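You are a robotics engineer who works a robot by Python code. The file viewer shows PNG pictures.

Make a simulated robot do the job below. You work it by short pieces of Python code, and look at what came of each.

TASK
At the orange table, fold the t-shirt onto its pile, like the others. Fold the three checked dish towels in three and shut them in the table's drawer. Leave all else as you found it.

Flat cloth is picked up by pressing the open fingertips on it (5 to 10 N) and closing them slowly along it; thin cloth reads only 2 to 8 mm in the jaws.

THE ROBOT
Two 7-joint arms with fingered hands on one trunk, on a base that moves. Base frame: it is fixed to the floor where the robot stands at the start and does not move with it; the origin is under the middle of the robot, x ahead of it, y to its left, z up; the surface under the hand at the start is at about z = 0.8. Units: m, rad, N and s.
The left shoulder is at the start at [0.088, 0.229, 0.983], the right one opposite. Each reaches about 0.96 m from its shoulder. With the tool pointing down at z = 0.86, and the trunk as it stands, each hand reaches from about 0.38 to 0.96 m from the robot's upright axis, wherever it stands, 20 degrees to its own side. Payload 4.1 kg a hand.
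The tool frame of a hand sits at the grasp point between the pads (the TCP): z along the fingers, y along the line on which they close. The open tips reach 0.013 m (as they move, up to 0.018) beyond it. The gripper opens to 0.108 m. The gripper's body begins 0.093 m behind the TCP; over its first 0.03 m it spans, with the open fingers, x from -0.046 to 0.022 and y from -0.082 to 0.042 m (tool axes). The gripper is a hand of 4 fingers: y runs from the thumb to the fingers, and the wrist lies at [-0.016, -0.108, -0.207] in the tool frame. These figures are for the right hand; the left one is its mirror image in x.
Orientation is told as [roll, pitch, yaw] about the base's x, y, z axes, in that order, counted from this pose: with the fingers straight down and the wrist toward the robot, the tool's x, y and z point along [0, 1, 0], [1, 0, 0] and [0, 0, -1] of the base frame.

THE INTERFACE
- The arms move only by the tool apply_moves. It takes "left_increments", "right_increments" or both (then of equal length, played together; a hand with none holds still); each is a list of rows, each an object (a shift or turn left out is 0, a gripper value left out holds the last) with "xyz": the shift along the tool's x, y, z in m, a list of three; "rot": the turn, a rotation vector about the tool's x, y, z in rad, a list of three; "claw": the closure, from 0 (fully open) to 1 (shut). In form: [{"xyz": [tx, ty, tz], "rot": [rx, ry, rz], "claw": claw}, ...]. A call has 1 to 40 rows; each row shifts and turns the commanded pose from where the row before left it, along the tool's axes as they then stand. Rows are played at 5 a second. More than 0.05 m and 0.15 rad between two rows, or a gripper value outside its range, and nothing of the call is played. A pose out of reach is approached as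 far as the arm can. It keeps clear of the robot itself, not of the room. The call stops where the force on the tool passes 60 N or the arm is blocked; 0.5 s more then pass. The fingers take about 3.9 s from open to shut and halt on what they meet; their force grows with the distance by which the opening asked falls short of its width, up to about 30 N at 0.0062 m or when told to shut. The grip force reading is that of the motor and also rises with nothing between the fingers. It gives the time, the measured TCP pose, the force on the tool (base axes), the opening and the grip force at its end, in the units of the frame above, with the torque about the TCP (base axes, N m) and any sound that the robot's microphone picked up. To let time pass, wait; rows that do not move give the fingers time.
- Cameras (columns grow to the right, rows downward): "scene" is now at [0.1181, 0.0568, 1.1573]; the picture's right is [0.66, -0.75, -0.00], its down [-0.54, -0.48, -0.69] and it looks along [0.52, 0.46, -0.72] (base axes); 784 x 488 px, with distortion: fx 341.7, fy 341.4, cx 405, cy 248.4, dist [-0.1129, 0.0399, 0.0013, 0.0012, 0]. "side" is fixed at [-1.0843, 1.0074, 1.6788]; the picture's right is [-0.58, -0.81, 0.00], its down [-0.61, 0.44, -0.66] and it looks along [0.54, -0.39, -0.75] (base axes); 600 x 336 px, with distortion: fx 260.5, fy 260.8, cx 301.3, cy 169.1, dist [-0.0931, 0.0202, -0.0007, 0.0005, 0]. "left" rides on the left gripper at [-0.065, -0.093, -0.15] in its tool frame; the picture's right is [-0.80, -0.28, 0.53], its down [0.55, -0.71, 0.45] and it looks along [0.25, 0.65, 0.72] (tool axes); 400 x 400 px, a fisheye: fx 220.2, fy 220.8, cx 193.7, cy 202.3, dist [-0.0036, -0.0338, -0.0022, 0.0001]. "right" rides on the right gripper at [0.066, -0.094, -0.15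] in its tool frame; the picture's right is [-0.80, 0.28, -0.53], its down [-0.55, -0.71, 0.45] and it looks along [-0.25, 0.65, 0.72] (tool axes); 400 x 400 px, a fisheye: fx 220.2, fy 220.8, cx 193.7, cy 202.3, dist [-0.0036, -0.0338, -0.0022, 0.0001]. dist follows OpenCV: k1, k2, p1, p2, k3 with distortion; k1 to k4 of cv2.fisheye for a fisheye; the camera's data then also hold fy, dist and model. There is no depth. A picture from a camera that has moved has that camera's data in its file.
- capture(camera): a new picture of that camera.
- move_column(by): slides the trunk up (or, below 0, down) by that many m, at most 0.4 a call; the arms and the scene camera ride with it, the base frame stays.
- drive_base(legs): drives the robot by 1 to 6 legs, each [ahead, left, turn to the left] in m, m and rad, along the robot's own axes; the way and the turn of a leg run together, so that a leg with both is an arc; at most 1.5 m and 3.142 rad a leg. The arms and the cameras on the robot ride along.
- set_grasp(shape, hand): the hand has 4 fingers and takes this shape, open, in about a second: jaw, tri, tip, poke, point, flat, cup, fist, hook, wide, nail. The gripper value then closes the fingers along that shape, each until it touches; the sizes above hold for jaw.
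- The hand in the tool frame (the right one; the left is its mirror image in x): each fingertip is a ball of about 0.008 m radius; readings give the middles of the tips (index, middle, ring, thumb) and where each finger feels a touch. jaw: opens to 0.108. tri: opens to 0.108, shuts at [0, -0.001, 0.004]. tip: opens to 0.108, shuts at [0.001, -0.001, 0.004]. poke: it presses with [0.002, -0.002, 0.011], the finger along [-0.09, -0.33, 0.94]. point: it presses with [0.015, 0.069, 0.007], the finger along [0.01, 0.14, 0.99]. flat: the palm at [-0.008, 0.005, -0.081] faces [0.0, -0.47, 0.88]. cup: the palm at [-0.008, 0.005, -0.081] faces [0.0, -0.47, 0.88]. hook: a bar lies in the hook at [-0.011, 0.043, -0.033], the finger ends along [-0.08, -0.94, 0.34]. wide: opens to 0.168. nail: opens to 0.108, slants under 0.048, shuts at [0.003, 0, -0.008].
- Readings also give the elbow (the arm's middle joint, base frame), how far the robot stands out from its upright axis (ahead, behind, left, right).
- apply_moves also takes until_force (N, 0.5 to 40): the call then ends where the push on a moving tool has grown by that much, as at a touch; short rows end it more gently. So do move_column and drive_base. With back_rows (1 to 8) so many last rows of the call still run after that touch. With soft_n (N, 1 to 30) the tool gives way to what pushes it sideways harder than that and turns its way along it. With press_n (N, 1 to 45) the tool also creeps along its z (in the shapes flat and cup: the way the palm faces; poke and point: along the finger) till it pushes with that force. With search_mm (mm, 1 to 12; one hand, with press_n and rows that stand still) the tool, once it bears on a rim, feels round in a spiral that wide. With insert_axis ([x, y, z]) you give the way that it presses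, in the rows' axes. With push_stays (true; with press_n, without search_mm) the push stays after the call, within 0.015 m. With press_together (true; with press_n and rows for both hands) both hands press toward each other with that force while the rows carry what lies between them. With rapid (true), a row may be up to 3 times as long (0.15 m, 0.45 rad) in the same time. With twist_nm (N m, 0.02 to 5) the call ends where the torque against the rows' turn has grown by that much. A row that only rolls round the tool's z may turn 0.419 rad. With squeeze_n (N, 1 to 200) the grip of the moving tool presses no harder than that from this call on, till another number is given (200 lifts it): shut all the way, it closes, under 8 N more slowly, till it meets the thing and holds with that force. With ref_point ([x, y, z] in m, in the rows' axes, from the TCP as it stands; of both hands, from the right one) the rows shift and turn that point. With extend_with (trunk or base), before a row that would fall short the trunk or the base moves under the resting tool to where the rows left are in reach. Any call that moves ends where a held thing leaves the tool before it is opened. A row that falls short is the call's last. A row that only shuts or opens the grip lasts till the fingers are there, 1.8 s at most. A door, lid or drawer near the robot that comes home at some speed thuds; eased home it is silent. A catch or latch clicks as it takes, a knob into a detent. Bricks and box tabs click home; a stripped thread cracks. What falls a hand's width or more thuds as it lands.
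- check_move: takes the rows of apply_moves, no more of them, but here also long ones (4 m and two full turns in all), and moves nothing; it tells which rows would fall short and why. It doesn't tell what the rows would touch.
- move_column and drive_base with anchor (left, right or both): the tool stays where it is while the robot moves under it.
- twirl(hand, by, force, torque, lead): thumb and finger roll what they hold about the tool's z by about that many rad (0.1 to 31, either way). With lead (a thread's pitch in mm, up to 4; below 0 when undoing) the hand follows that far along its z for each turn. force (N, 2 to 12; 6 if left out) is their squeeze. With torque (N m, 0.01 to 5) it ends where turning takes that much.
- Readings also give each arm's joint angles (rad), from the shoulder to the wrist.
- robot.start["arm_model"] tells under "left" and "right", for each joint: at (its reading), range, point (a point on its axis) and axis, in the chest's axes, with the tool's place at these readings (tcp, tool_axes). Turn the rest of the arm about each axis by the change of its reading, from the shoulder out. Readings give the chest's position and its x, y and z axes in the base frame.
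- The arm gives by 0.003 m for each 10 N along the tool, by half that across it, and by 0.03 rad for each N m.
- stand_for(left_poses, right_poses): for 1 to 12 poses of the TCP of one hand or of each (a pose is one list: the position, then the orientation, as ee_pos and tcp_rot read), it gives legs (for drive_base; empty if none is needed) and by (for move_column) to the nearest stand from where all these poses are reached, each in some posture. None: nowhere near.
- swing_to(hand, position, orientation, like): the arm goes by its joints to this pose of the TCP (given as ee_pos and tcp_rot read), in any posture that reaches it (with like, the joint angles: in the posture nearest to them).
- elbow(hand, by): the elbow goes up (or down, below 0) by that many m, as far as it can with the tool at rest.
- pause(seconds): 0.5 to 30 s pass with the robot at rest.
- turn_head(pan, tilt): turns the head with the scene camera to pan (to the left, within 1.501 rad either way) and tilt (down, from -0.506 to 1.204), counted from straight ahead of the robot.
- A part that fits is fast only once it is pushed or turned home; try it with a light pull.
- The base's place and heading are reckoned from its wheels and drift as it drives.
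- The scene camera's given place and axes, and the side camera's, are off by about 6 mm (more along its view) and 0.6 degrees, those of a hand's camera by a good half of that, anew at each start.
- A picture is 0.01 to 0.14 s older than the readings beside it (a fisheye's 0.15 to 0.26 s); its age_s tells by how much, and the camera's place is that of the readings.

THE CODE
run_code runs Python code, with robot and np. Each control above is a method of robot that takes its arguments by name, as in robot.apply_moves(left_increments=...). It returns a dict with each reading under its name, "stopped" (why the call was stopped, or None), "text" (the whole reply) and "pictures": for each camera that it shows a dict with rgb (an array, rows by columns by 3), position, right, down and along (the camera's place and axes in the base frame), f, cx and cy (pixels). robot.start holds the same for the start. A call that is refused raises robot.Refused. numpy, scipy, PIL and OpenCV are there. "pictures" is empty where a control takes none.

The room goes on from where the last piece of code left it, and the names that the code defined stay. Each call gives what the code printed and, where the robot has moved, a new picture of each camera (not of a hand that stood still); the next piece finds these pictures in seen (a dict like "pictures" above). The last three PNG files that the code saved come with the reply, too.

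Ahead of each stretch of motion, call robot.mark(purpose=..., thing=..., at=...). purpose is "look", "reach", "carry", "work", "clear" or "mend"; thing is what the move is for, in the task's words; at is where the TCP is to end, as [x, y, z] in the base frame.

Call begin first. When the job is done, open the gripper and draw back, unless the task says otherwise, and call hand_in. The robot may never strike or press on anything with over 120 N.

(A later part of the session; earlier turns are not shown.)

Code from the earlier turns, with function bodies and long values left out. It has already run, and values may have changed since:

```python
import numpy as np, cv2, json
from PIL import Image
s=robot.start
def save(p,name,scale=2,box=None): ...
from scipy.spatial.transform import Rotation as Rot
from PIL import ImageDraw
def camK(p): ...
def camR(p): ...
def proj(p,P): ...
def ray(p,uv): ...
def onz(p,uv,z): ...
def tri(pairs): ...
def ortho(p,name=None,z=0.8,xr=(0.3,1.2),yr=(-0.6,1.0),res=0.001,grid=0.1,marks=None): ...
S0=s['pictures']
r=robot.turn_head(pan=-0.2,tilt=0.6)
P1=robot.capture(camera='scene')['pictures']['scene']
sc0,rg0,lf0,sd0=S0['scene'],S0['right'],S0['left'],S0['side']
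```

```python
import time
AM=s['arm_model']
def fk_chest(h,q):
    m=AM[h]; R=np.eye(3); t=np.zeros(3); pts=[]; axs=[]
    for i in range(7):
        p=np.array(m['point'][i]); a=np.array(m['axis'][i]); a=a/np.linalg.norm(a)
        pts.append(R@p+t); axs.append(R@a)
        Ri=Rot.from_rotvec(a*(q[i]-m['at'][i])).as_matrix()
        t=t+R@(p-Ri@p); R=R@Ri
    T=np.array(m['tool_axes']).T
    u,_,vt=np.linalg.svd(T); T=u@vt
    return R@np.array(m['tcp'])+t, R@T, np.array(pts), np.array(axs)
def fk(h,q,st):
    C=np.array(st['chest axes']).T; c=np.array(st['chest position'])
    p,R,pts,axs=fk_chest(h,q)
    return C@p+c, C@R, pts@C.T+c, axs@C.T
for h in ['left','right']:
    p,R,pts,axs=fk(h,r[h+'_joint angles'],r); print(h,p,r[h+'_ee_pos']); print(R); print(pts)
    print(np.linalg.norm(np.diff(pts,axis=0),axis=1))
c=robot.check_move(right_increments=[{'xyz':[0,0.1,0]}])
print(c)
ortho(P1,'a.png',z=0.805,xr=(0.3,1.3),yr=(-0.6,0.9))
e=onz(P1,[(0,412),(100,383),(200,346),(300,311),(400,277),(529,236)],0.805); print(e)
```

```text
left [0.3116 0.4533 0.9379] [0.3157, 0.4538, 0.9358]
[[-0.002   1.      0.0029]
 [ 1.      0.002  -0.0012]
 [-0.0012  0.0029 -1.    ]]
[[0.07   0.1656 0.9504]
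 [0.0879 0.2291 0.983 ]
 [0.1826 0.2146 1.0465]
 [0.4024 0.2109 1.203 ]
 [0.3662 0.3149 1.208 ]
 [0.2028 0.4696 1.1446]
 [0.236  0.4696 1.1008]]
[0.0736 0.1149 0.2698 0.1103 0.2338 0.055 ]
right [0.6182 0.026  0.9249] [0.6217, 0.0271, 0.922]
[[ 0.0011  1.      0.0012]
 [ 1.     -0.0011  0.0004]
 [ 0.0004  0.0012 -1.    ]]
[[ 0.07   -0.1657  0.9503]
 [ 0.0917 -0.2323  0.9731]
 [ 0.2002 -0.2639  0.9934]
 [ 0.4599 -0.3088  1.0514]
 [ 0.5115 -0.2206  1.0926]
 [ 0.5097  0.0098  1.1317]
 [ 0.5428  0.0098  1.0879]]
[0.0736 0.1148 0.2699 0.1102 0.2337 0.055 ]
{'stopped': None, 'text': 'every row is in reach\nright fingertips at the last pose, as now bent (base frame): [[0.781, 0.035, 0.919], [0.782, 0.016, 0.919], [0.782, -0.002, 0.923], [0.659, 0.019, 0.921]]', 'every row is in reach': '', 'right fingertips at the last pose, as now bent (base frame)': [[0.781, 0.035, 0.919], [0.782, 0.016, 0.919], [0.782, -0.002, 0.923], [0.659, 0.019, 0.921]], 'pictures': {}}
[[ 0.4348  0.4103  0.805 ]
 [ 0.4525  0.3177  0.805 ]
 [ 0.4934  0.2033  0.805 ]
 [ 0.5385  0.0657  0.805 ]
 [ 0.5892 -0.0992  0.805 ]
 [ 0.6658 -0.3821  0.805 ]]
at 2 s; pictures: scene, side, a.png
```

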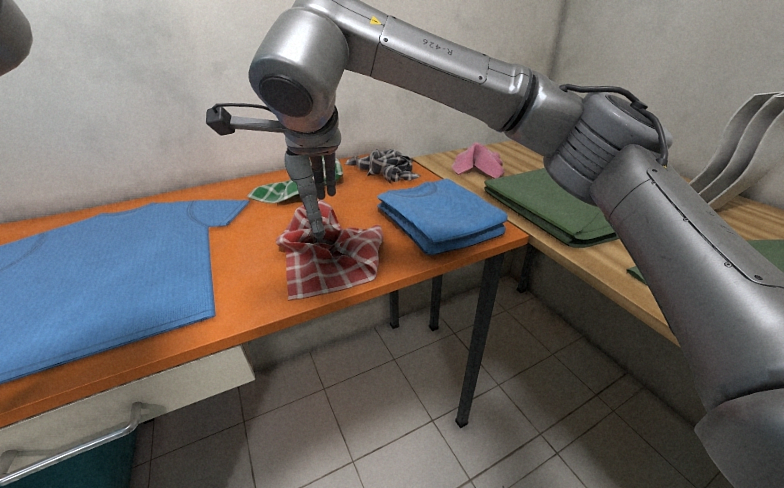

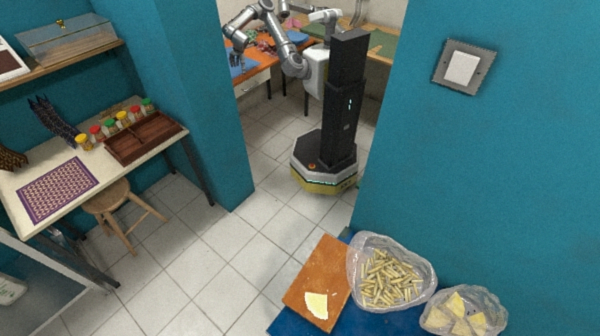

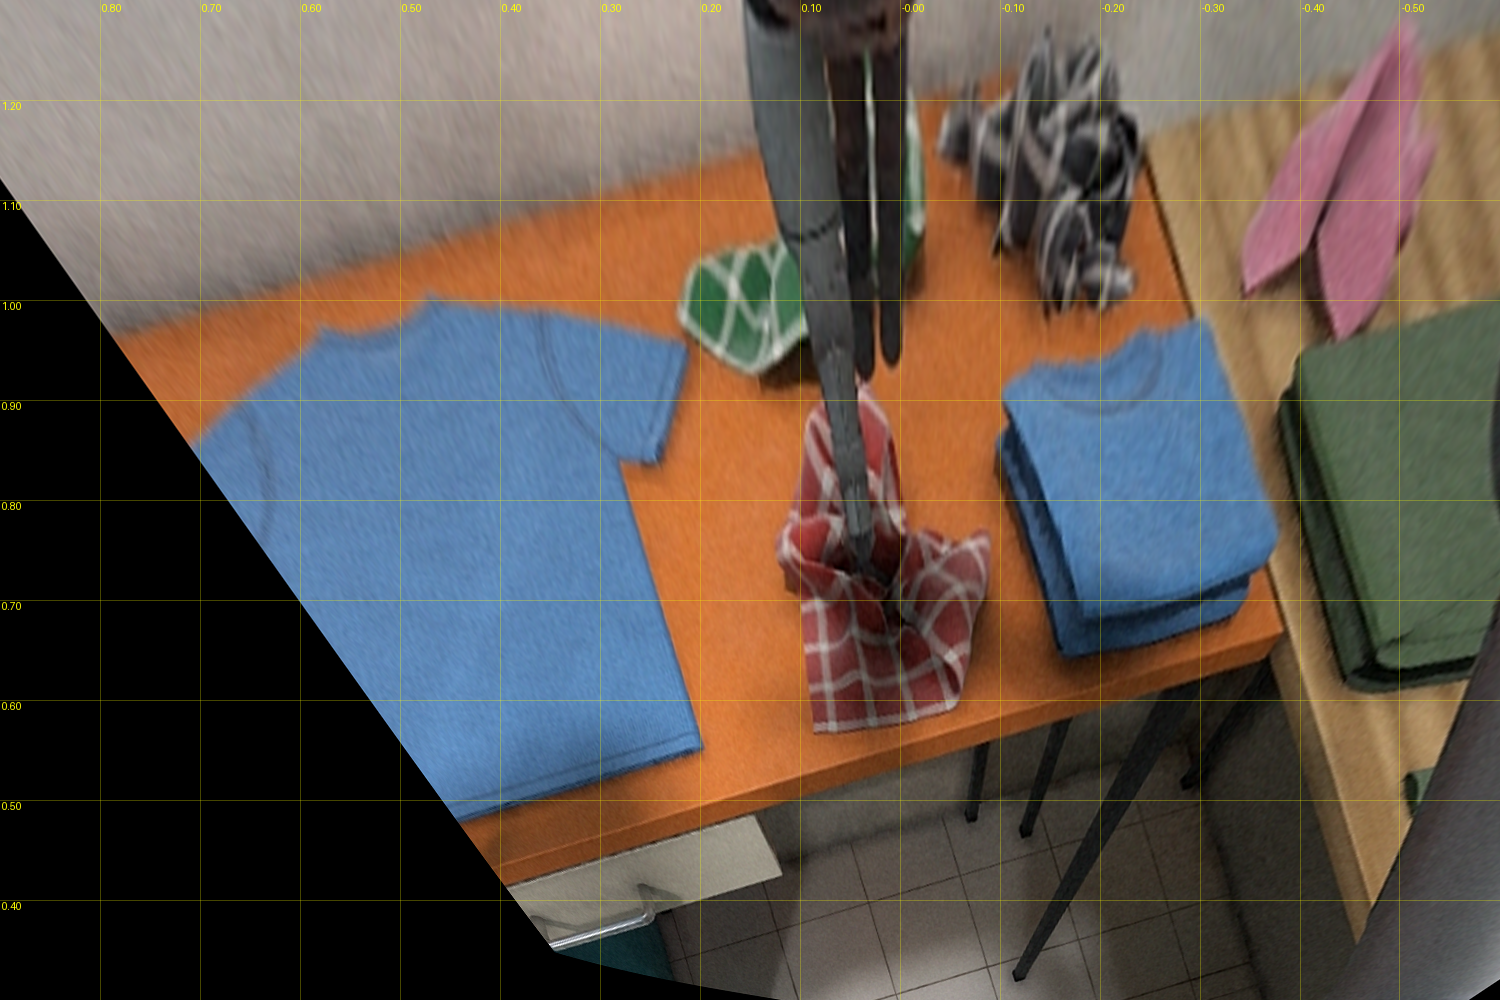

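```python
from scipy.optimize import least_squares
TH=np.radians(16.7); T0=np.zeros(3)
def Rz(a): return Rot.from_euler('z',a).as_matrix()
def T2B(p): return (Rz(TH)@np.asarray(p,float).T).T+T0
def B2T(p): return (Rz(-TH)@(np.asarray(p,float)-T0).T).T
RD=np.array([[0,1,0],[1,0,0],[0,0,-1.]]).T
def toolT(yaw=0,pitch=0,roll=0):
    # table-frame tool orientation; pitch>0: fingers point forward(tool y), roll>0: fingers point to tool +x(left)
    return Rz(np.radians(yaw))@Rot.from_euler('y',-np.radians(pitch)).as_matrix()@Rot.from_euler('x',np.radians(roll)).as_matrix()@RD
def ik(h,p,R,q0,w=0.01,qref=None):
    rg=np.array(AM[h]['range']); qref=q0 if qref is None else qref
    def f(q):
        a,b,_,_=fk_chest(h,q)
        return np.r_[(a-p),0.3*Rot.from_matrix(b@R.T).as_rotvec(),w*0.1*(q-qref)]
    o=least_squares(f,np.clip(q0,rg[:,0]+0.051,rg[:,1]-0.051),bounds=(rg[:,0]+0.05,rg[:,1]-0.05),max_nfev=60)
    return o.x,np.linalg.norm(o.fun[:6])
def study(stand,poses,n=8,seed=0):
    u,v,hd,dz=stand; C=Rz(np.radians(hd)); c=np.array([u,v,0.95+dz])+C@np.array([0.008,0,0])
    rng=np.random.default_rng(seed)
    for name,h,p,R in poses:
        pc=C.T@(np.array(p)-c); Rc=C.T@R; rg=np.array(AM[h]['range']); out=[]
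        for k in range(n):
            q0=np.array(AM[h]['at']) if k==0 else rng.uniform(rg[:,0],rg[:,1])*0.7
            q,e=ik(h,pc,Rc,q0,qref=rg.mean(1))
            if e<0.003:
                pts=fk_chest(h,q)[2]@C.T+c; out.append((np.min(np.minimum(q-rg[:,0],rg[:,1]-q)),q,pts[3]))
        out.sort(key=lambda t:-t[0])
        print(name,h,len(out),*( [np.round(out[0][0],2),np.round(out[0][1],2),np.round(out[0][2],2)] if out else []))
poses=[('Lsleeve','right',[0.95,0.445,0.81],toolT(90)),('Lsleeve end','right',[0.95,0.16,0.83],toolT(90)),
('Lhem','left',[0.61,0.37,0.81],toolT(90)),('Lhem end','left',[0.61,0.23,0.83],toolT(90)),
('Rsleeve','right',[0.95,-0.04,0.81],toolT(90)),('Rhem','left',[0.61,0.04,0.81],toolT(90)),('Rhem-90','left',[0.61,0.04,0.81],toolT(-90))]
t=time.time()
for st in [(0.25,-0.05,40,0.28),(0.25,0.0,20,0.28)]:
    print(st); study(st,poses,n=5)
print(time.time()-t)
```

```text
(0.25, -0.05, 40, 0.28)
Lsleeve right 0
Lsleeve end right 5 0.87 [ 0.58  0.86 -0.6   1.65  1.21 -1.04 -0.31] [ 0.79 -0.24  1.04]
Lhem left 3 0.13 [ 0.2  -0.27 -0.2   1.97  2.32  1.79 -2.35] [0.3  0.16 0.88]
Lhem end left 0
Rsleeve right 5 0.92 [ 0.86  1.46 -1.65  1.54 -0.39  0.41  1.53] [ 0.81 -0.36  1.22]
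Rhem left 0
Rhem-90 left 3 0.65 [ 1.1   0.25 -1.47  1.54 -1.51  0.93  2.19] [0.43 0.41 1.07]
(0.25, 0.0, 20, 0.28)
Lsleeve right 0
Lsleeve end right 5 0.83 [ 0.84  0.44 -0.54  0.96 -1.85  1.17  2.17] [ 0.74 -0.19  1.03]
Lhem left 3 0.05 [ 1.6   0.67 -2.32  2.3   1.01 -1.4  -2.95] [0.56 0.48 1.28]
Lhem end left 0
Rsleeve right 5 0.81 [ 1.12  1.06 -1.75  1.27 -0.54  0.59  1.63] [ 0.76 -0.35  1.19]
Rhem left 0
Rhem-90 left 3 0.49 [ 0.81  0.46 -1.19  1.8  -1.86  1.06  2.51] [0.49 0.45 1.  ]
3.437429666519165
at 2 s; pictures: none, as the robot has not moved
```

```python
robot.mark(purpose='reach',thing='t-shirt',at=[0.6217,0.027,1.162])
r=robot.move_column(by=0.24)
r=robot.turn_head(pan=0.3,tilt=0.75)
print(r['text'])
P2=robot.capture(camera='scene')['pictures']['scene']
L2=robot.capture(camera='left')['pictures']['left']; R2=robot.capture(camera='right')['pictures']['right']
save(P2,'a.png',2)
def orthoT(p,name=None,z=0.805,ur=(0.45,1.2),vr=(-0.65,0.6),res=0.001,grid=0.1,marks=None,lines=None):
    q=dict(p); Rm=Rz(-TH)
    q['position']=B2T(p['position'])
    for k in ['right','down','along']: q[k]=Rm@np.array(p[k])
    return ortho(q,name,z,ur,vr,res,grid,marks)
orthoT(P2,'b.png'); orthoT(R2,'c.png')
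```

```text
time_s: 6.4
left_ee_pos: [0.3157, 0.4537, 1.1752]
left_tcp_rot: [-0.003, 0.0, 0.002]
left_contact_force: [-0.1, 0.4, -0.2]
left_ft_torque: [-0.28, 0.09, -0.31]
left_grip_width: 0.1076
left_grip_force: 0.0
left_shape: jaw
left_fingertips: [[-0.0091, 0.0612, 0.0034], [0.0108, 0.0609, 0.0041], [0.0279, 0.0623, -0.0002], [0.0068, -0.0612, 0.002]]
left_joint angles: [2.175, 0.344, 1.581, 2.238, -1.67, -1.787, -2.114]
left_elbow: [0.402, 0.212, 1.443]
right_ee_pos: [0.622, 0.0272, 1.1614]
right_tcp_rot: [-0.002, 0.002, 0.0]
right_contact_force: [0.7, 0.7, -0.3]
right_ft_torque: [-0.01, 0.19, 0.0]
right_grip_width: 0.108
right_grip_force: 0.0
right_shape: jaw
right_fingertips: [[0.0083, 0.0604, 0.0043], [-0.0102, 0.0619, 0.0034], [-0.0284, 0.0615, 0.0003], [-0.0067, -0.0615, 0.0017]]
right_joint angles: [1.662, 0.621, -0.962, 1.573, -2.021, 1.717, -1.95]
right_elbow: [0.46, -0.309, 1.291]
trunk travel left (down, up): [-0.697, 0.243]
robot x, y, heading: [0.0008, 0.0001, 0.004]
stands out: [0.7, 0.29, 0.55, 0.38]
chest position: [0.0049, 0.0009, 1.1899]
chest axes: [[1.0, 0.0, -0.0041], [0.0, 1.0, -0.0008], [0.0041, 0.0008, 1.0]]
head pan, tilt: [0.298, 0.752]
at 6 s; pictures: scene, right, left, side, a.png, b.png, c.png
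```

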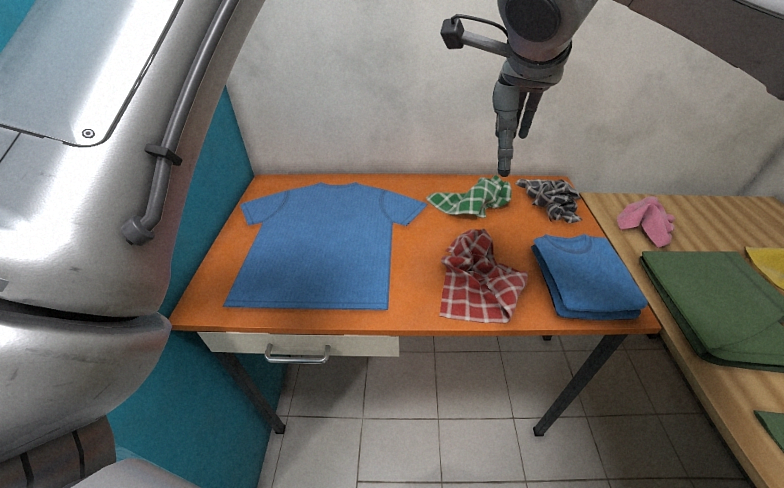

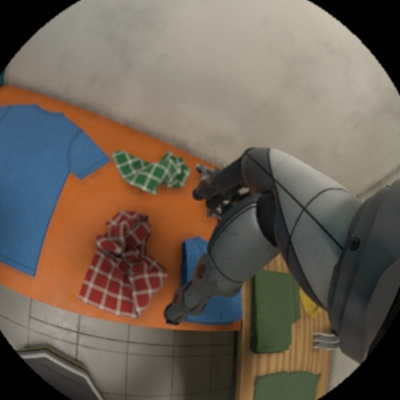

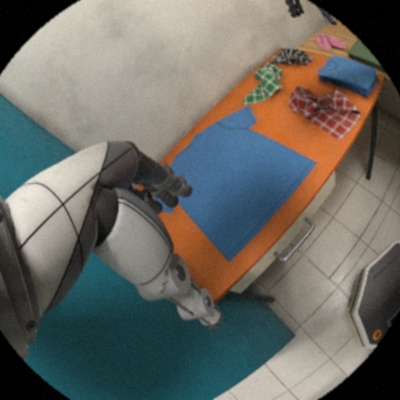

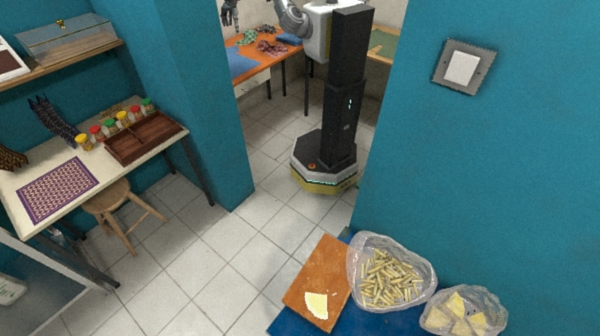

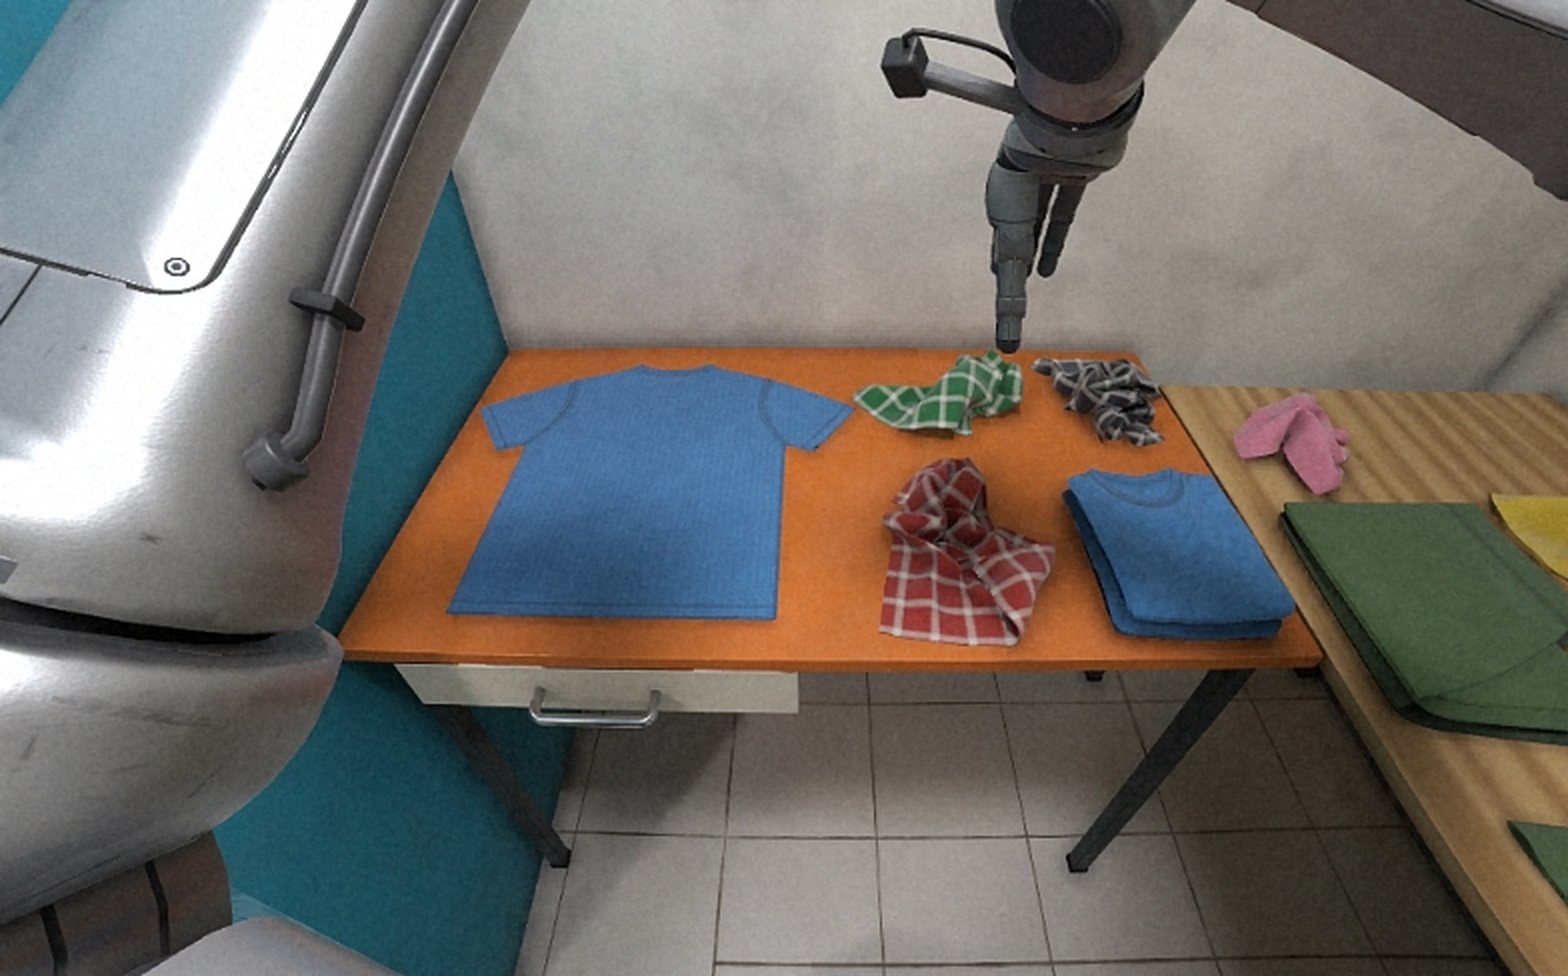

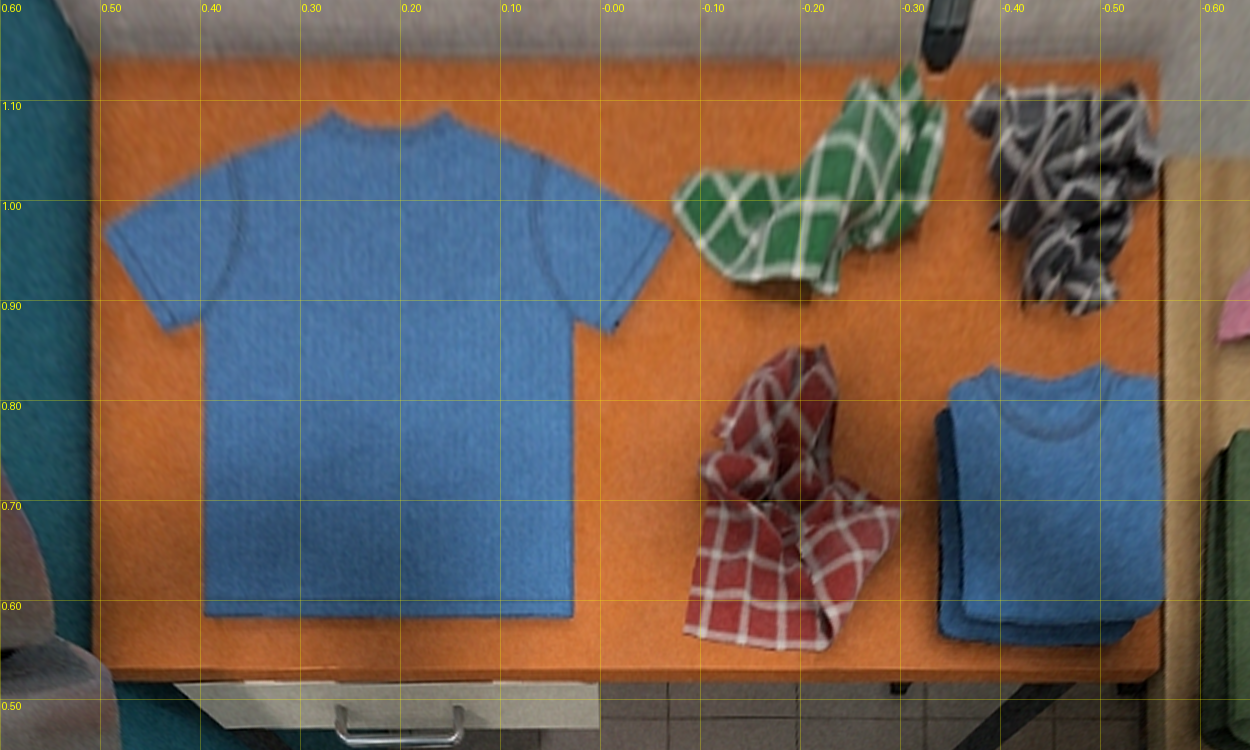

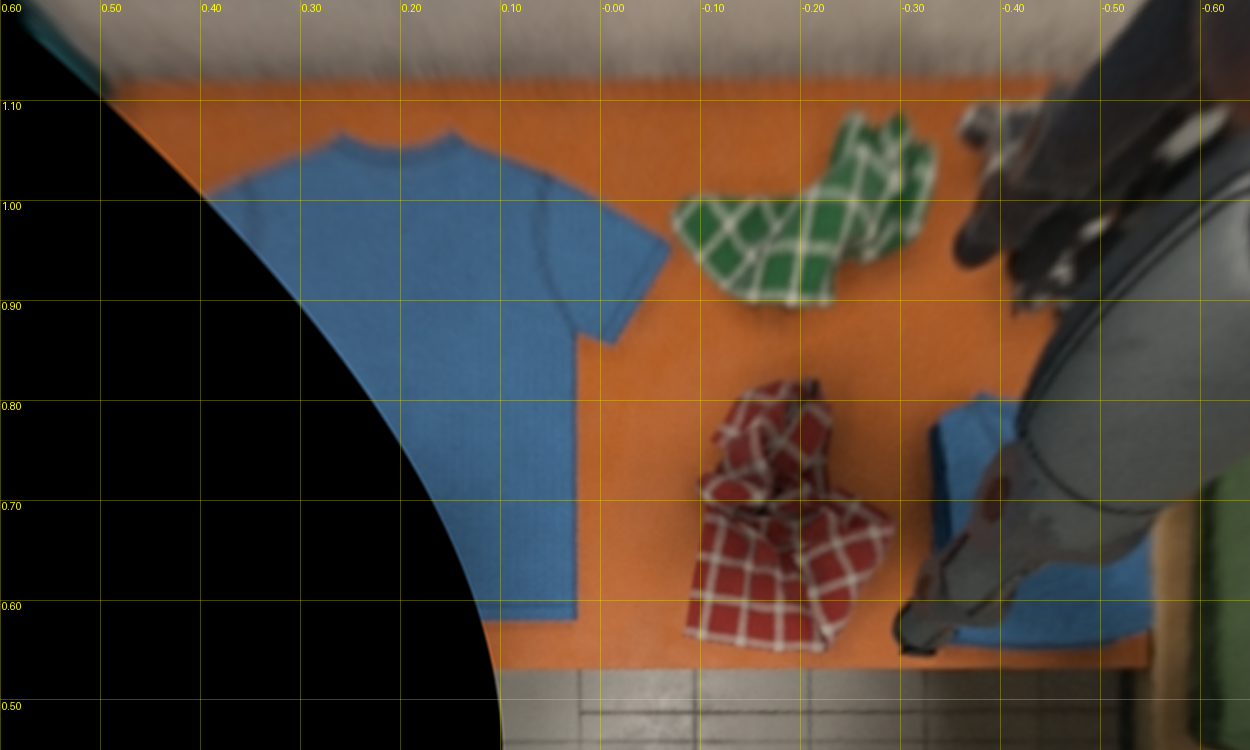

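```python
from scipy.ndimage import map_coordinates, gaussian_filter
CAL={'scene':np.zeros(6),'left':np.zeros(6),'right':np.zeros(6)}
def cal(p,cam,c=None):
    c=CAL[cam] if c is None else c
    R=camR(p); q=dict(p); q['position']=np.array(p['position'])+R.T@c[:3]
    R2=Rot.from_rotvec(c[3:]).as_matrix()@R
    q['right'],q['down'],q['along']=R2; return q
def orangeness(p):
    a=gaussian_filter(p['rgb'].astype(float),(0.6,0.6,0)); return (a[...,0]-a[...,2])
def edge_pts(p,A,B,f,sign,n=14,rng=7,thr=12):
    # sign=+1: feature rises to the left of A->B (seen from above)
    out=[]
    d=(B-A)/np.linalg.norm(B-A); nn=np.array([-d[1],d[0],0])
    for t in np.linspace(0.12,0.88,n):
        X=A+(B-A)*t; uv=proj(p,[X,X+d*0.005,X+nn*0.005])
        if uv.min()<8 or uv[0,0]>f.shape[1]-8 or uv[0,1]>f.shape[0]-8: continue
        tg=uv[1]-uv[0]; tg/=np.linalg.norm(tg); nr=np.array([-tg[1],tg[0]])
        if nr@(uv[2]-uv[0])<0: nr=-nr
        ss=np.arange(-rng,rng+.01,0.25)
        pr=np.mean([map_coordinates(f,((uv[0]+k*tg+ss[:,None]*nr)[:,::-1]).T,order=1) for k in (-1,0,1)],0)
        g=gaussian_filter(np.gradient(pr,0.25),2)*sign; i=g.argmax()
        if g[i]<thr or i<3 or i>len(ss)-4: continue
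        w=np.clip(g[max(0,i-8):i+9]-g[i]*0.5,0,None); s0=(ss[max(0,i-8):i+9]*w).sum()/w.sum()
        out.append(uv[0]+s0*nr)
    return np.array(out)
shirt0=np.array([[0.583,0.027],[0.88,0.027],[0.868,-0.01],[0.968,-0.071],[1.04,0.06],[1.085,0.155],[1.085,0.268],[1.04,0.365],[0.968,0.494],[0.868,0.433],[0.88,0.396],[0.583,0.396]])
ED=[(0,1),(2,3),(3,4),(4,5),(6,7),(7,8),(8,9),(10,11),(11,0)]
pics=[('scene',sc0),('scene',P1),('scene',P2),('right',rg0),('right',R2),('left',lf0),('left',L2)]
def unpack(x): return dict(scene=x[0:6],left=x[6:12],right=x[12:18]),x[18],x[19:43].reshape(12,2),x[43:]
def segs(x):
    C,z,V,tb=unpack(x); out=[]
    for i,j in ED: out.append((T2B(np.r_[V[i],z+0.002]),T2B(np.r_[V[j],z+0.002]),-1))
    uf,ub,an=tb
    out.append((T2B([ub-an*0.45,0.45,z]),T2B([ub+an*0.1,-0.1,z]),-1))
    return out
x=np.r_[np.zeros(18),0.808,shirt0.ravel(),0.53,1.13,0]
x0=x.copy(); sig=np.r_[[.005,.005,.008],[.008]*3,[.003,.003,.005],[.005]*3,[.003,.003,.005],[.005]*3,0.02,[0.03]*24,0.03,0.03,0.02]
F=[orangeness(p) for _,p in pics]
for it in range(4):
    C=unpack(x)[0]; M=[]
    for k,(cam,p) in enumerate(pics):
        q=cal(p,cam,C[cam])
        for e,(A,B,sg) in enumerate(segs(x)):
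            pts=edge_pts(q,A,B,F[k],sg,rng=8 if it<2 else 4,thr=18)
            if len(pts)>3: M.append((k,e,pts))
    def res(x):
        C=unpack(x)[0]; S=segs(x); o=[(x-x0)/sig]; Q=[cal(p,cam,C[cam]) for cam,p in pics]
        for k,e,pts in M:
            A,B,_=S[e]; q=Q[k]; n=np.cross(A-q['position'],B-q['position']); n/=np.linalg.norm(n)
            o.append((ray(q,pts)@n)*q['f']/0.8*np.sqrt(4/len(pts)))
        return np.concatenate(o)
    o=least_squares(res,x,loss='soft_l1',x_scale=sig,max_nfev=15); x=o.x
    print(it,len(M),np.median(np.abs(o.fun[len(x):])),x[18])
C,z0,V,tb=unpack(x); print(C,z0,tb); print(V)
```

```text
0 53 0.04353222699784008 0.8012560730181202
1 53 0.043636426302656524 0.8011576296112874
2 54 0.04350744653835663 0.8012346405688344
3 53 0.043771677867633994 0.8011692739396085
{'scene': array([-0.0024,  0.0042,  0.0073,  0.0005, -0.0013,  0.0019]), 'left': array([-0.0003,  0.0017,  0.0021,  0.0101, -0.0029, -0.0015]), 'right': array([ 0.0014, -0.0014, -0.0073, -0.0016, -0.0014, -0.0041])} 0.8011692739396085 [0.53   1.1338 0.0011]
[[ 0.5795  0.0273]
 [ 0.88    0.0277]
 [ 0.8653 -0.0144]
 [ 0.9632 -0.0754]
 [ 1.0322  0.0438]
 [ 1.0765  0.1582]
 [ 1.0759  0.2644]
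 [ 1.034   0.3676]
 [ 0.9639  0.4969]
 [ 0.8664  0.4355]
 [ 0.88    0.3933]
 [ 0.5793  0.3918]]
at 6 s; pictures: none, as the robot has not moved
```

```python
CAL.update({k:v.copy() for k,v in C.items()}); ZT=0.801
def cap(cam):
    return cal(robot.capture(camera=cam)['pictures'][cam],cam)
cP1,cP2,csc0,cR2,crg0,cL2,clf0=cal(P1,'scene'),cal(P2,'scene'),cal(sc0,'scene'),cal(R2,'right'),cal(rg0,'right'),cal(L2,'left'),cal(lf0,'left')
def triT(pairs):
    X,e=tri(pairs); return B2T(X),np.round(e,4)
print('pile far-left top',triT([(cP1,(330+287/6,130+400/6)),(cP2,(534.5,240))]))
print('pile far-right top',triT([(cP1,(330+708/6,130+294/6)),(cP2,(606,238))]))
print('pile near-left top',triT([(cP1,(330+622/6,130+668/6)),(cP2,(565,308))]))
print('pile near-right top',triT([(cP1,(330+1062/6,130+515/6)),(cP2,(647,302))]))
print('handle R',triT([(csc0,(423,252)),(cP2,(326,360)),(clf0,(303,182))]))
print('handle L',triT([(csc0,(358,231)),(cP2,(267,359)),(clf0,(261,230))]))
print('drawer BR',triT([(csc0,(515,283)),(cP2,(399,356.5)),(cP1,(255,380))]))
print('drawer TR',triT([(csc0,(526,247.5)),(cP1,(241,345))]))
print('table corners',B2T(onz(cP2,[(171,325),(661,328),(254,175),(568,176)],ZT)))
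orthoT(cP2,'a.png',z=0.845,ur=(0.5,0.9),vr=(-0.62,-0.25),res=0.0005,grid=0.05)
orthoT(cP2,'b.png',z=0.805,ur=(0.5,1.15),vr=(-0.62,0.0),res=0.0006,grid=0.05)
save(cL2,'c.png',8,(290,30,400,120))
```

```text
pile far-left top (array([ 0.7715, -0.3304,  0.8331]), array([0.0005, 0.0005]))
pile far-right top (array([ 0.7827, -0.5243,  0.8325]), array([0.0002, 0.0002]))
pile near-left top (array([ 0.5603, -0.3407,  0.8341]), array([0.0018, 0.0018]))
pile near-right top (array([ 0.5808, -0.5351,  0.826 ]), array([0.0004, 0.0004]))
handle R (array([0.5034, 0.1623, 0.7214]), array([0.0033, 0.0019, 0.0035]))
handle L (array([0.4963, 0.2856, 0.7319]), array([0.0013, 0.0006, 0.0008]))
drawer BR (array([0.528 , 0.0031, 0.6963]), array([0.001 , 0.0007, 0.0012]))
drawer TR (array([0.5422, 0.0043, 0.7671]), array([0.0015, 0.0015]))
table corners [[ 0.5291  0.4894  0.801 ]
 [ 0.5308 -0.5538  0.801 ]
 [ 1.1302  0.5077  0.801 ]
 [ 1.1359 -0.5576  0.801 ]]
at 6 s; pictures: a.png, b.png, c.png
```

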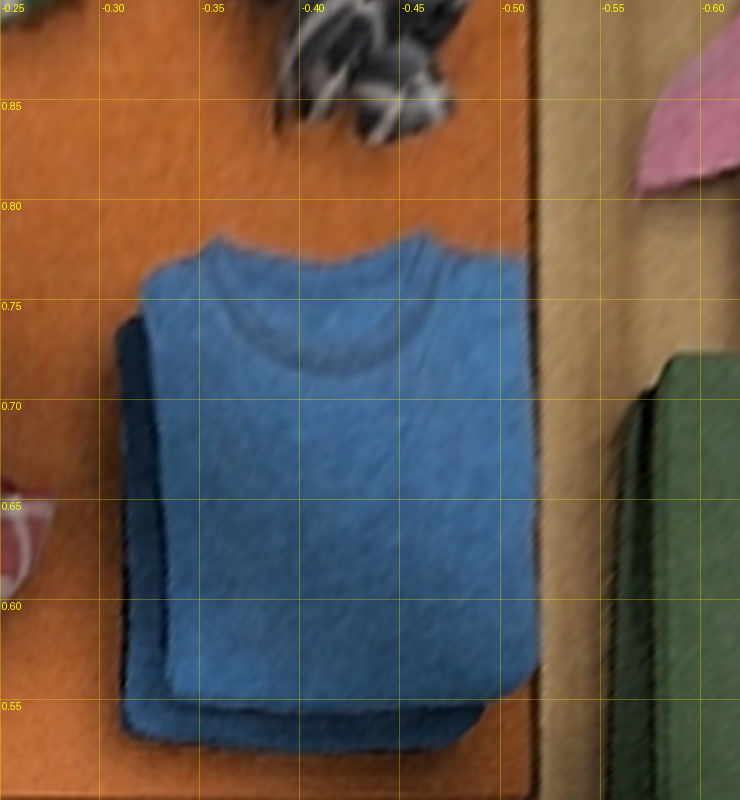

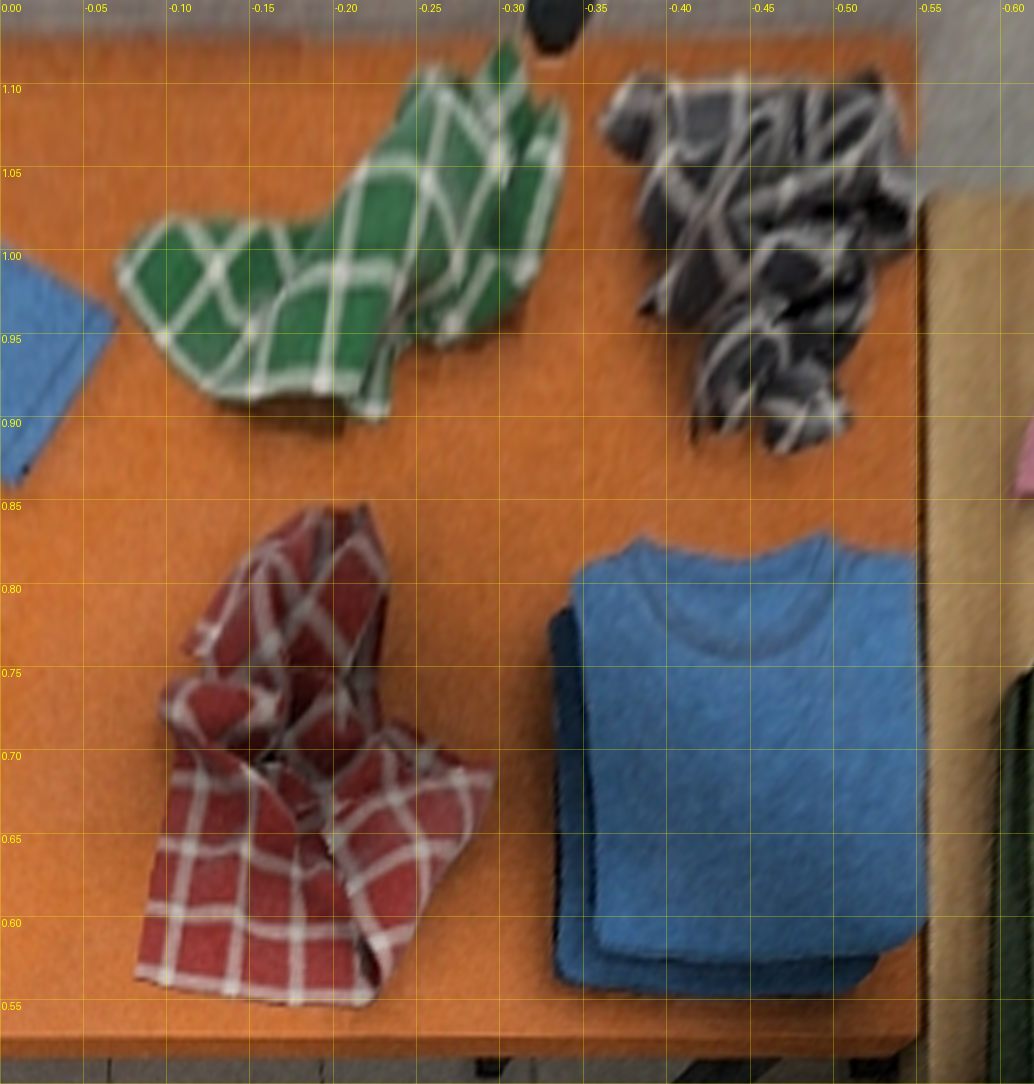

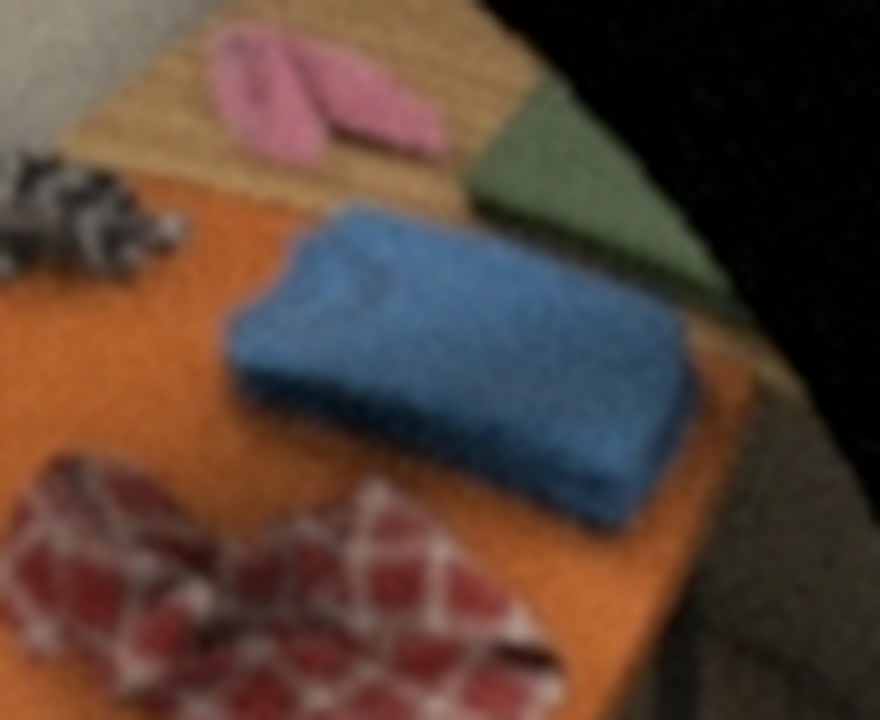

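```python
from scipy.spatial.transform import Slerp
from scipy.interpolate import PchipInterpolator, CubicSpline
ST=r
def upd(r_):
    global ST
    if 'left_ee_pos' in r_: ST=r_
    return r_
def poseT(h,st=None):
    st=st or ST
    R=Rot.from_euler('xyz',st[h+'_tcp_rot']).as_matrix()@RD
    return B2T(st[h+'_ee_pos']),Rz(-TH)@R
def rpyB(Rt): return Rot.from_matrix(Rz(TH)@Rt@RD.T).as_euler('xyz')
def yprT(Rt):
    y,p_,r_=Rot.from_matrix(Rt@RD.T).as_euler('ZYX',degrees=True); return np.round([y,-p_,r_],1)
def chestT(st=None):
    st=st or ST
    return B2T(st['chest position'])+Rz(-TH)@np.array(st['chest axes']).T@np.array([0.0035,0.0007,-0.003]),Rz(-TH)@np.array(st['chest axes']).T
def dik(h,pc,Rc,q,k_null=0.0,qref=None,iters=25):
    rg=np.array(AM[h]['range']); q=np.array(q,float)
    qref=rg.mean(1) if qref is None else qref
    for i in range(iters):
        p,R,pts,ax=fk_chest(h,q)
        e=np.r_[pc-p,0.3*Rot.from_matrix(Rc@R.T).as_rotvec()]
        if np.linalg.norm(e)<2e-4 and (i>0 or k_null==0): break
        J=np.vstack([np.cross(ax,p-pts).T,0.3*ax.T])
        m=np.minimum(q-rg[:,0],rg[:,1]-q); W=np.clip(m/0.35,0.03,1)
        Jw=J*W; Ji=(W[:,None]*Jw.T)@np.linalg.inv(Jw@Jw.T+1e-4*np.eye(6))
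        dq=Ji@e
        if i==0 and k_null: dq+=(np.eye(7)-Ji@J)@(k_null*(qref-q))
        dq*=min(1,0.3/(np.abs(dq).max()+1e-9)); q=np.clip(q+dq,rg[:,0]+0.02,rg[:,1]-0.02)
    return q,np.linalg.norm(e)
def families(h,pc,Rc,n=40,seed=1):
    rg=np.array(AM[h]['range']); rng=np.random.default_rng(seed); out=[]
    for k in range(n):
        q,e=dik(h,pc,Rc,rng.uniform(rg[:,0],rg[:,1])*0.8,iters=60)
        if e<1e-3: out.append((np.min(np.minimum(q-rg[:,0],rg[:,1]-q)),q,fk_chest(h,q)[2][3]))
    out.sort(key=lambda t:-t[0]); return out
for h,p,y in [('left',[0.67,0.02,-0.2],-90),('right',[0.35,0.09,-0.24],90)]:
    print(h)
    for m,q,el in families(h,np.array(p),toolT(y))[:16]: print(round(m,2),np.round(q,2),np.round(el,2))
```

```text
left
0.94 [ 1.48  0.71 -1.48  1.15 -0.87  1.01  2.06] [0.45 0.36 0.03]
0.81 [ 1.29  0.67 -0.99  1.53  1.75 -1.19 -0.55] [ 0.44  0.37 -0.03]
0.79 [ 1.27  0.66 -0.96  1.53  1.73 -1.22 -0.54] [ 0.44  0.37 -0.04]
0.78 [ 1.56  0.75 -1.41  1.51  2.08 -0.92 -0.67] [0.45 0.37 0.06]
0.76 [ 1.57  0.75 -1.43  1.51  2.1  -0.91 -0.68] [0.45 0.37 0.07]
0.75 [ 1.57  0.75 -1.44  1.51  2.11 -0.9  -0.68] [0.45 0.36 0.07]
0.74 [ 1.26  0.62 -0.99  1.1  -1.31  1.27  2.19] [ 0.45  0.35 -0.05]
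0.62 [ 1.66  0.75 -1.58  1.49  2.24 -0.83 -0.75] [0.44 0.35 0.1 ]
0.52 [ 1.72  0.74 -1.67  1.47  2.35 -0.79 -0.82] [0.44 0.34 0.12]
0.39 [ 1.82  0.69 -2.18  1.29 -0.1   0.75  1.65] [0.44 0.32 0.13]
0.36 [ 1.84  0.68 -2.21  1.3  -0.06  0.74  1.62] [0.44 0.32 0.14]
0.15 [ 1.02  0.16  0.02  1.13 -2.24  1.86  2.08] [ 0.42  0.24 -0.17]
0.13 [ 0.99  0.16 -0.19  1.49  1.08 -1.88 -0.65] [ 0.42  0.23 -0.18]
0.13 [ 0.99  0.16 -0.19  1.49  1.07 -1.88 -0.66] [ 0.42  0.23 -0.18]
0.12 [ 1.01  0.14  0.06  1.13 -2.29  1.88  2.06] [ 0.42  0.23 -0.17]
0.07 [ 2.11  0.4  -2.49  1.2  -2.7  -0.83 -1.62] [0.43 0.2  0.21]
right
0.3 [ 1.91  0.59 -1.84  2.09 -1.73  0.35 -2.7 ] [ 0.44 -0.27  0.17]
0.3 [ 2.1   0.52 -2.26  2.21 -0.42 -0.17  2.27] [ 0.42 -0.23  0.22]
0.26 [ 2.07  0.53 -2.24  2.25 -0.24 -0.2   2.06] [ 0.43 -0.24  0.21]
0.17 [ 2.26  0.41 -2.02  2.2  -2.69  0.17 -1.44] [ 0.39 -0.17  0.26]
0.17 [ 1.97  0.59 -2.14  2.35  0.23 -0.31  1.55] [ 0.44 -0.27  0.18]
0.11 [ 0.63  0.06 -0.5   2.11 -2.22  1.9   2.87] [ 0.32 -0.22 -0.29]
0.1 [ 1.83  0.64 -1.97  2.41  0.58 -0.47  1.16] [ 0.45 -0.3   0.14]
0.1 [ 1.8   0.64 -1.93  2.42  0.62 -0.5   1.11] [ 0.45 -0.31  0.13]
0.09 [ 0.62  0.04 -0.48  2.11 -2.23  1.92  2.85] [ 0.31 -0.21 -0.3 ]
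0.08 [ 0.63  0.1  -0.78  2.43  0.89 -1.89  0.12] [ 0.32 -0.23 -0.3 ]
0.08 [ 0.69  0.18 -0.83  2.44  0.94 -1.79  0.19] [ 0.34 -0.26 -0.28]
0.07 [ 1.68  0.66 -1.79  2.44  0.77 -0.62  0.94] [ 0.45 -0.33  0.09]
0.06 [ 0.99  0.47 -1.09  2.46  1.01 -1.38  0.42] [ 0.41 -0.33 -0.17]
0.06 [ 0.59  0.04 -0.75  2.42  0.86 -1.95  0.08] [ 0.3  -0.21 -0.31]
0.03 [ 0.72  0.17 -0.59  2.1  -2.12  1.76  2.97] [ 0.35 -0.25 -0.27]
0.02 [ 0.57  0.01 -0.74  2.42  0.84 -1.98  0.05] [ 0.29 -0.2  -0.31]
at 6 s; pictures: none, as the robot has not moved
```

```python
def segdist(P,Q):
    a=np.vstack([np.linspace(P[i],P[i+1],6) for i in range(len(P)-1)]); b=np.vstack([np.linspace(Q[i],Q[i+1],6) for i in range(len(Q)-1)])
    return np.linalg.norm(a[:,None]-b[None],axis=2).min()
def simpath(h,c,Cm,q,wps,k=0.05,step=0.03):
    out=[]; 
    for (p0,R0),(p1,R1) in zip(wps[:-1],wps[1:]):
        sl=Slerp([0,1],Rot.from_matrix([R0,R1]))
        for t in np.linspace(0,1,7)[1:]:
            p=np.array(p0)*(1-t)+np.array(p1)*t; R=sl(t).as_matrix()
            q,e=dik(h,Cm.T@(p-c),Cm.T@R,q,k_null=k)
            rg=np.array(AM[h]['range']); pts=fk_chest(h,q)[2]@Cm.T+c
            out.append((q.copy(),e,np.min(np.minimum(q-rg[:,0],rg[:,1]-q)),np.vstack([pts,p])))
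    return out
def tilt(R,deg,axis='u'):
    return Rot.from_euler({'u':'x','v':'y'}[axis],np.radians(deg)).as_matrix()@R
# tilt about u: + => fingers point to +v
L0,R0_=toolT(-80),toolT(90)
wl=[([0.955,-0.03,0.95],L0),([0.955,-0.03,0.813],L0),([0.94,-0.16,0.9],L0),([0.94,-0.03,0.94],tilt(L0,-15)),([0.94,0.11,0.83],tilt(toolT(-90),-30)),([0.94,0.2,0.92],L0),([0.94,0.30,0.813],toolT(-80)),([0.94,0.15,0.94],tilt(L0,15)),([0.94,0.0,0.83],tilt(L0,30))]
wr=[([0.60,0.05,0.95],R0_),([0.60,0.05,0.813],R0_),([0.585,-0.09,0.85],R0_),([0.585,-0.03,0.87],tilt(R0_,-15)),([0.585,0.03,0.83],tilt(R0_,-30)),([0.585,0.12,0.9],R0_),([0.585,0.22,0.813],R0_),([0.585,0.15,0.87],tilt(R0_,15)),([0.585,0.09,0.83],tilt(R0_,30))]
for stand in [(0.2,0.0,-16.7),(0.17,0.0,-16.7),(0.2,0.0,0),(0.17,0.05,-8)]:
    Cm=Rz(np.radians(stand[2])); c=np.array([stand[0],stand[1],1.187])+Cm@[0.008,0,0]; print(stand)
    best={}
    for h,w in [('left',wl),('right',wr)]:
        fam=families(h,Cm.T@(np.array(w[0][0])-c),Cm.T@w[0][1],n=14); rs=[]
        for m,q,el in fam[:7]:
            o=simpath(h,c,Cm,q,w); rs.append((max(a[1] for a in o),min(a[2] for a in o),max(a[3][2:7,1].max() for a in o),q,o))
        rs.sort(key=lambda t:(round(t[0],2),-t[1]))
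        for t in rs[:3]: print(' ',h,np.round(t[:3],3),np.round(t[3],2))
        if rs: best[h]=rs[0][4]
    if len(best)==2: print('  armdist',min(segdist(a[3][1:],b[3][1:]) for a,b in zip(best['left'],best['right'])))
```

```text
(0.2, 0.0, -16.7)
  left [0.    0.52  0.483] [ 1.33  0.96 -1.45  1.14 -0.95  0.87  2.23]
  left [0.    0.448 0.452] [ 1.55  0.99 -1.64  1.51  2.09 -0.68 -0.51]
  left [0.    0.447 0.452] [ 1.53  0.99 -1.61  1.51  2.06 -0.69 -0.5 ]
  right [0.    0.203 0.145] [ 1.32  0.41 -1.27  2.21  1.28 -1.03  0.18]
  right [0.    0.203 0.145] [ 1.68  0.48 -1.62  2.21  1.3  -0.58  0.33]
  right [0.    0.202 0.145] [ 1.47  0.46 -1.41  2.21  1.3  -0.84  0.23]
  armdist 0.29022656052482443
(0.17, 0.0, -16.7)
  left [0.    0.644 0.464] [ 1.34  0.89 -1.46  0.98 -0.89  0.93  2.14]
  left [0.    0.397 0.421] [ 1.55  0.93 -1.62  1.34  2.18 -0.75 -0.64]
  left [0.    0.396 0.421] [ 1.53  0.93 -1.6   1.35  2.16 -0.76 -0.62]
  right [0.    0.295 0.145] [ 1.29  0.39 -1.22  2.11  1.34 -1.06  0.07]
  right [0.    0.292 0.145] [ 1.56  0.46 -1.48  2.12  1.41 -0.73  0.15]
  right [0.    0.292 0.145] [ 1.59  0.47 -1.5   2.12  1.42 -0.7   0.15]
  armdist 0.28329874502193836
(0.2, 0.0, 0)
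  left [0.    0.344 0.409] [ 1.58  0.49 -1.5   1.09  2.14 -0.87 -0.69]
  left [0.    0.341 0.409] [ 1.53  0.5  -1.4   1.1   2.03 -0.91 -0.64]
  left [0.    0.339 0.409] [ 1.51  0.49 -1.36  1.11  1.98 -0.93 -0.63]
  right [0.    0.083 0.145] [ 0.65  0.16 -0.41  2.05 -2.11  1.87  2.78]
  right [0.    0.042 0.145] [ 1.77  0.79 -1.92  2.41  0.84 -0.44  0.81]
  right [0.    0.033 0.145] [ 1.69  0.8  -1.82  2.42  0.93 -0.52  0.71]
  armdist 0.2346203683296924
(0.17, 0.05, -8)
  left [0.    0.37  0.428] [ 1.57  0.55 -1.52  1.03  2.15 -0.86 -0.67]
  left [0.    0.367 0.428] [ 1.53  0.56 -1.43  1.05  2.05 -0.89 -0.63]
  left [0.    0.366 0.427] [ 1.51  0.56 -1.4   1.05  2.02 -0.91 -0.62]
  right [0.    0.153 0.145] [ 1.75  0.76 -1.81  2.31  1.3  -0.42  0.3 ]
  right [0.    0.152 0.145] [ 1.43  0.76 -1.44  2.31  1.34 -0.78  0.17]
  right [0.    0.152 0.145] [ 1.5   0.77 -1.52  2.31  1.34 -0.7   0.2 ]
  armdist 0.241431849994931
at 6 s; pictures: none, as the robot has not moved
```

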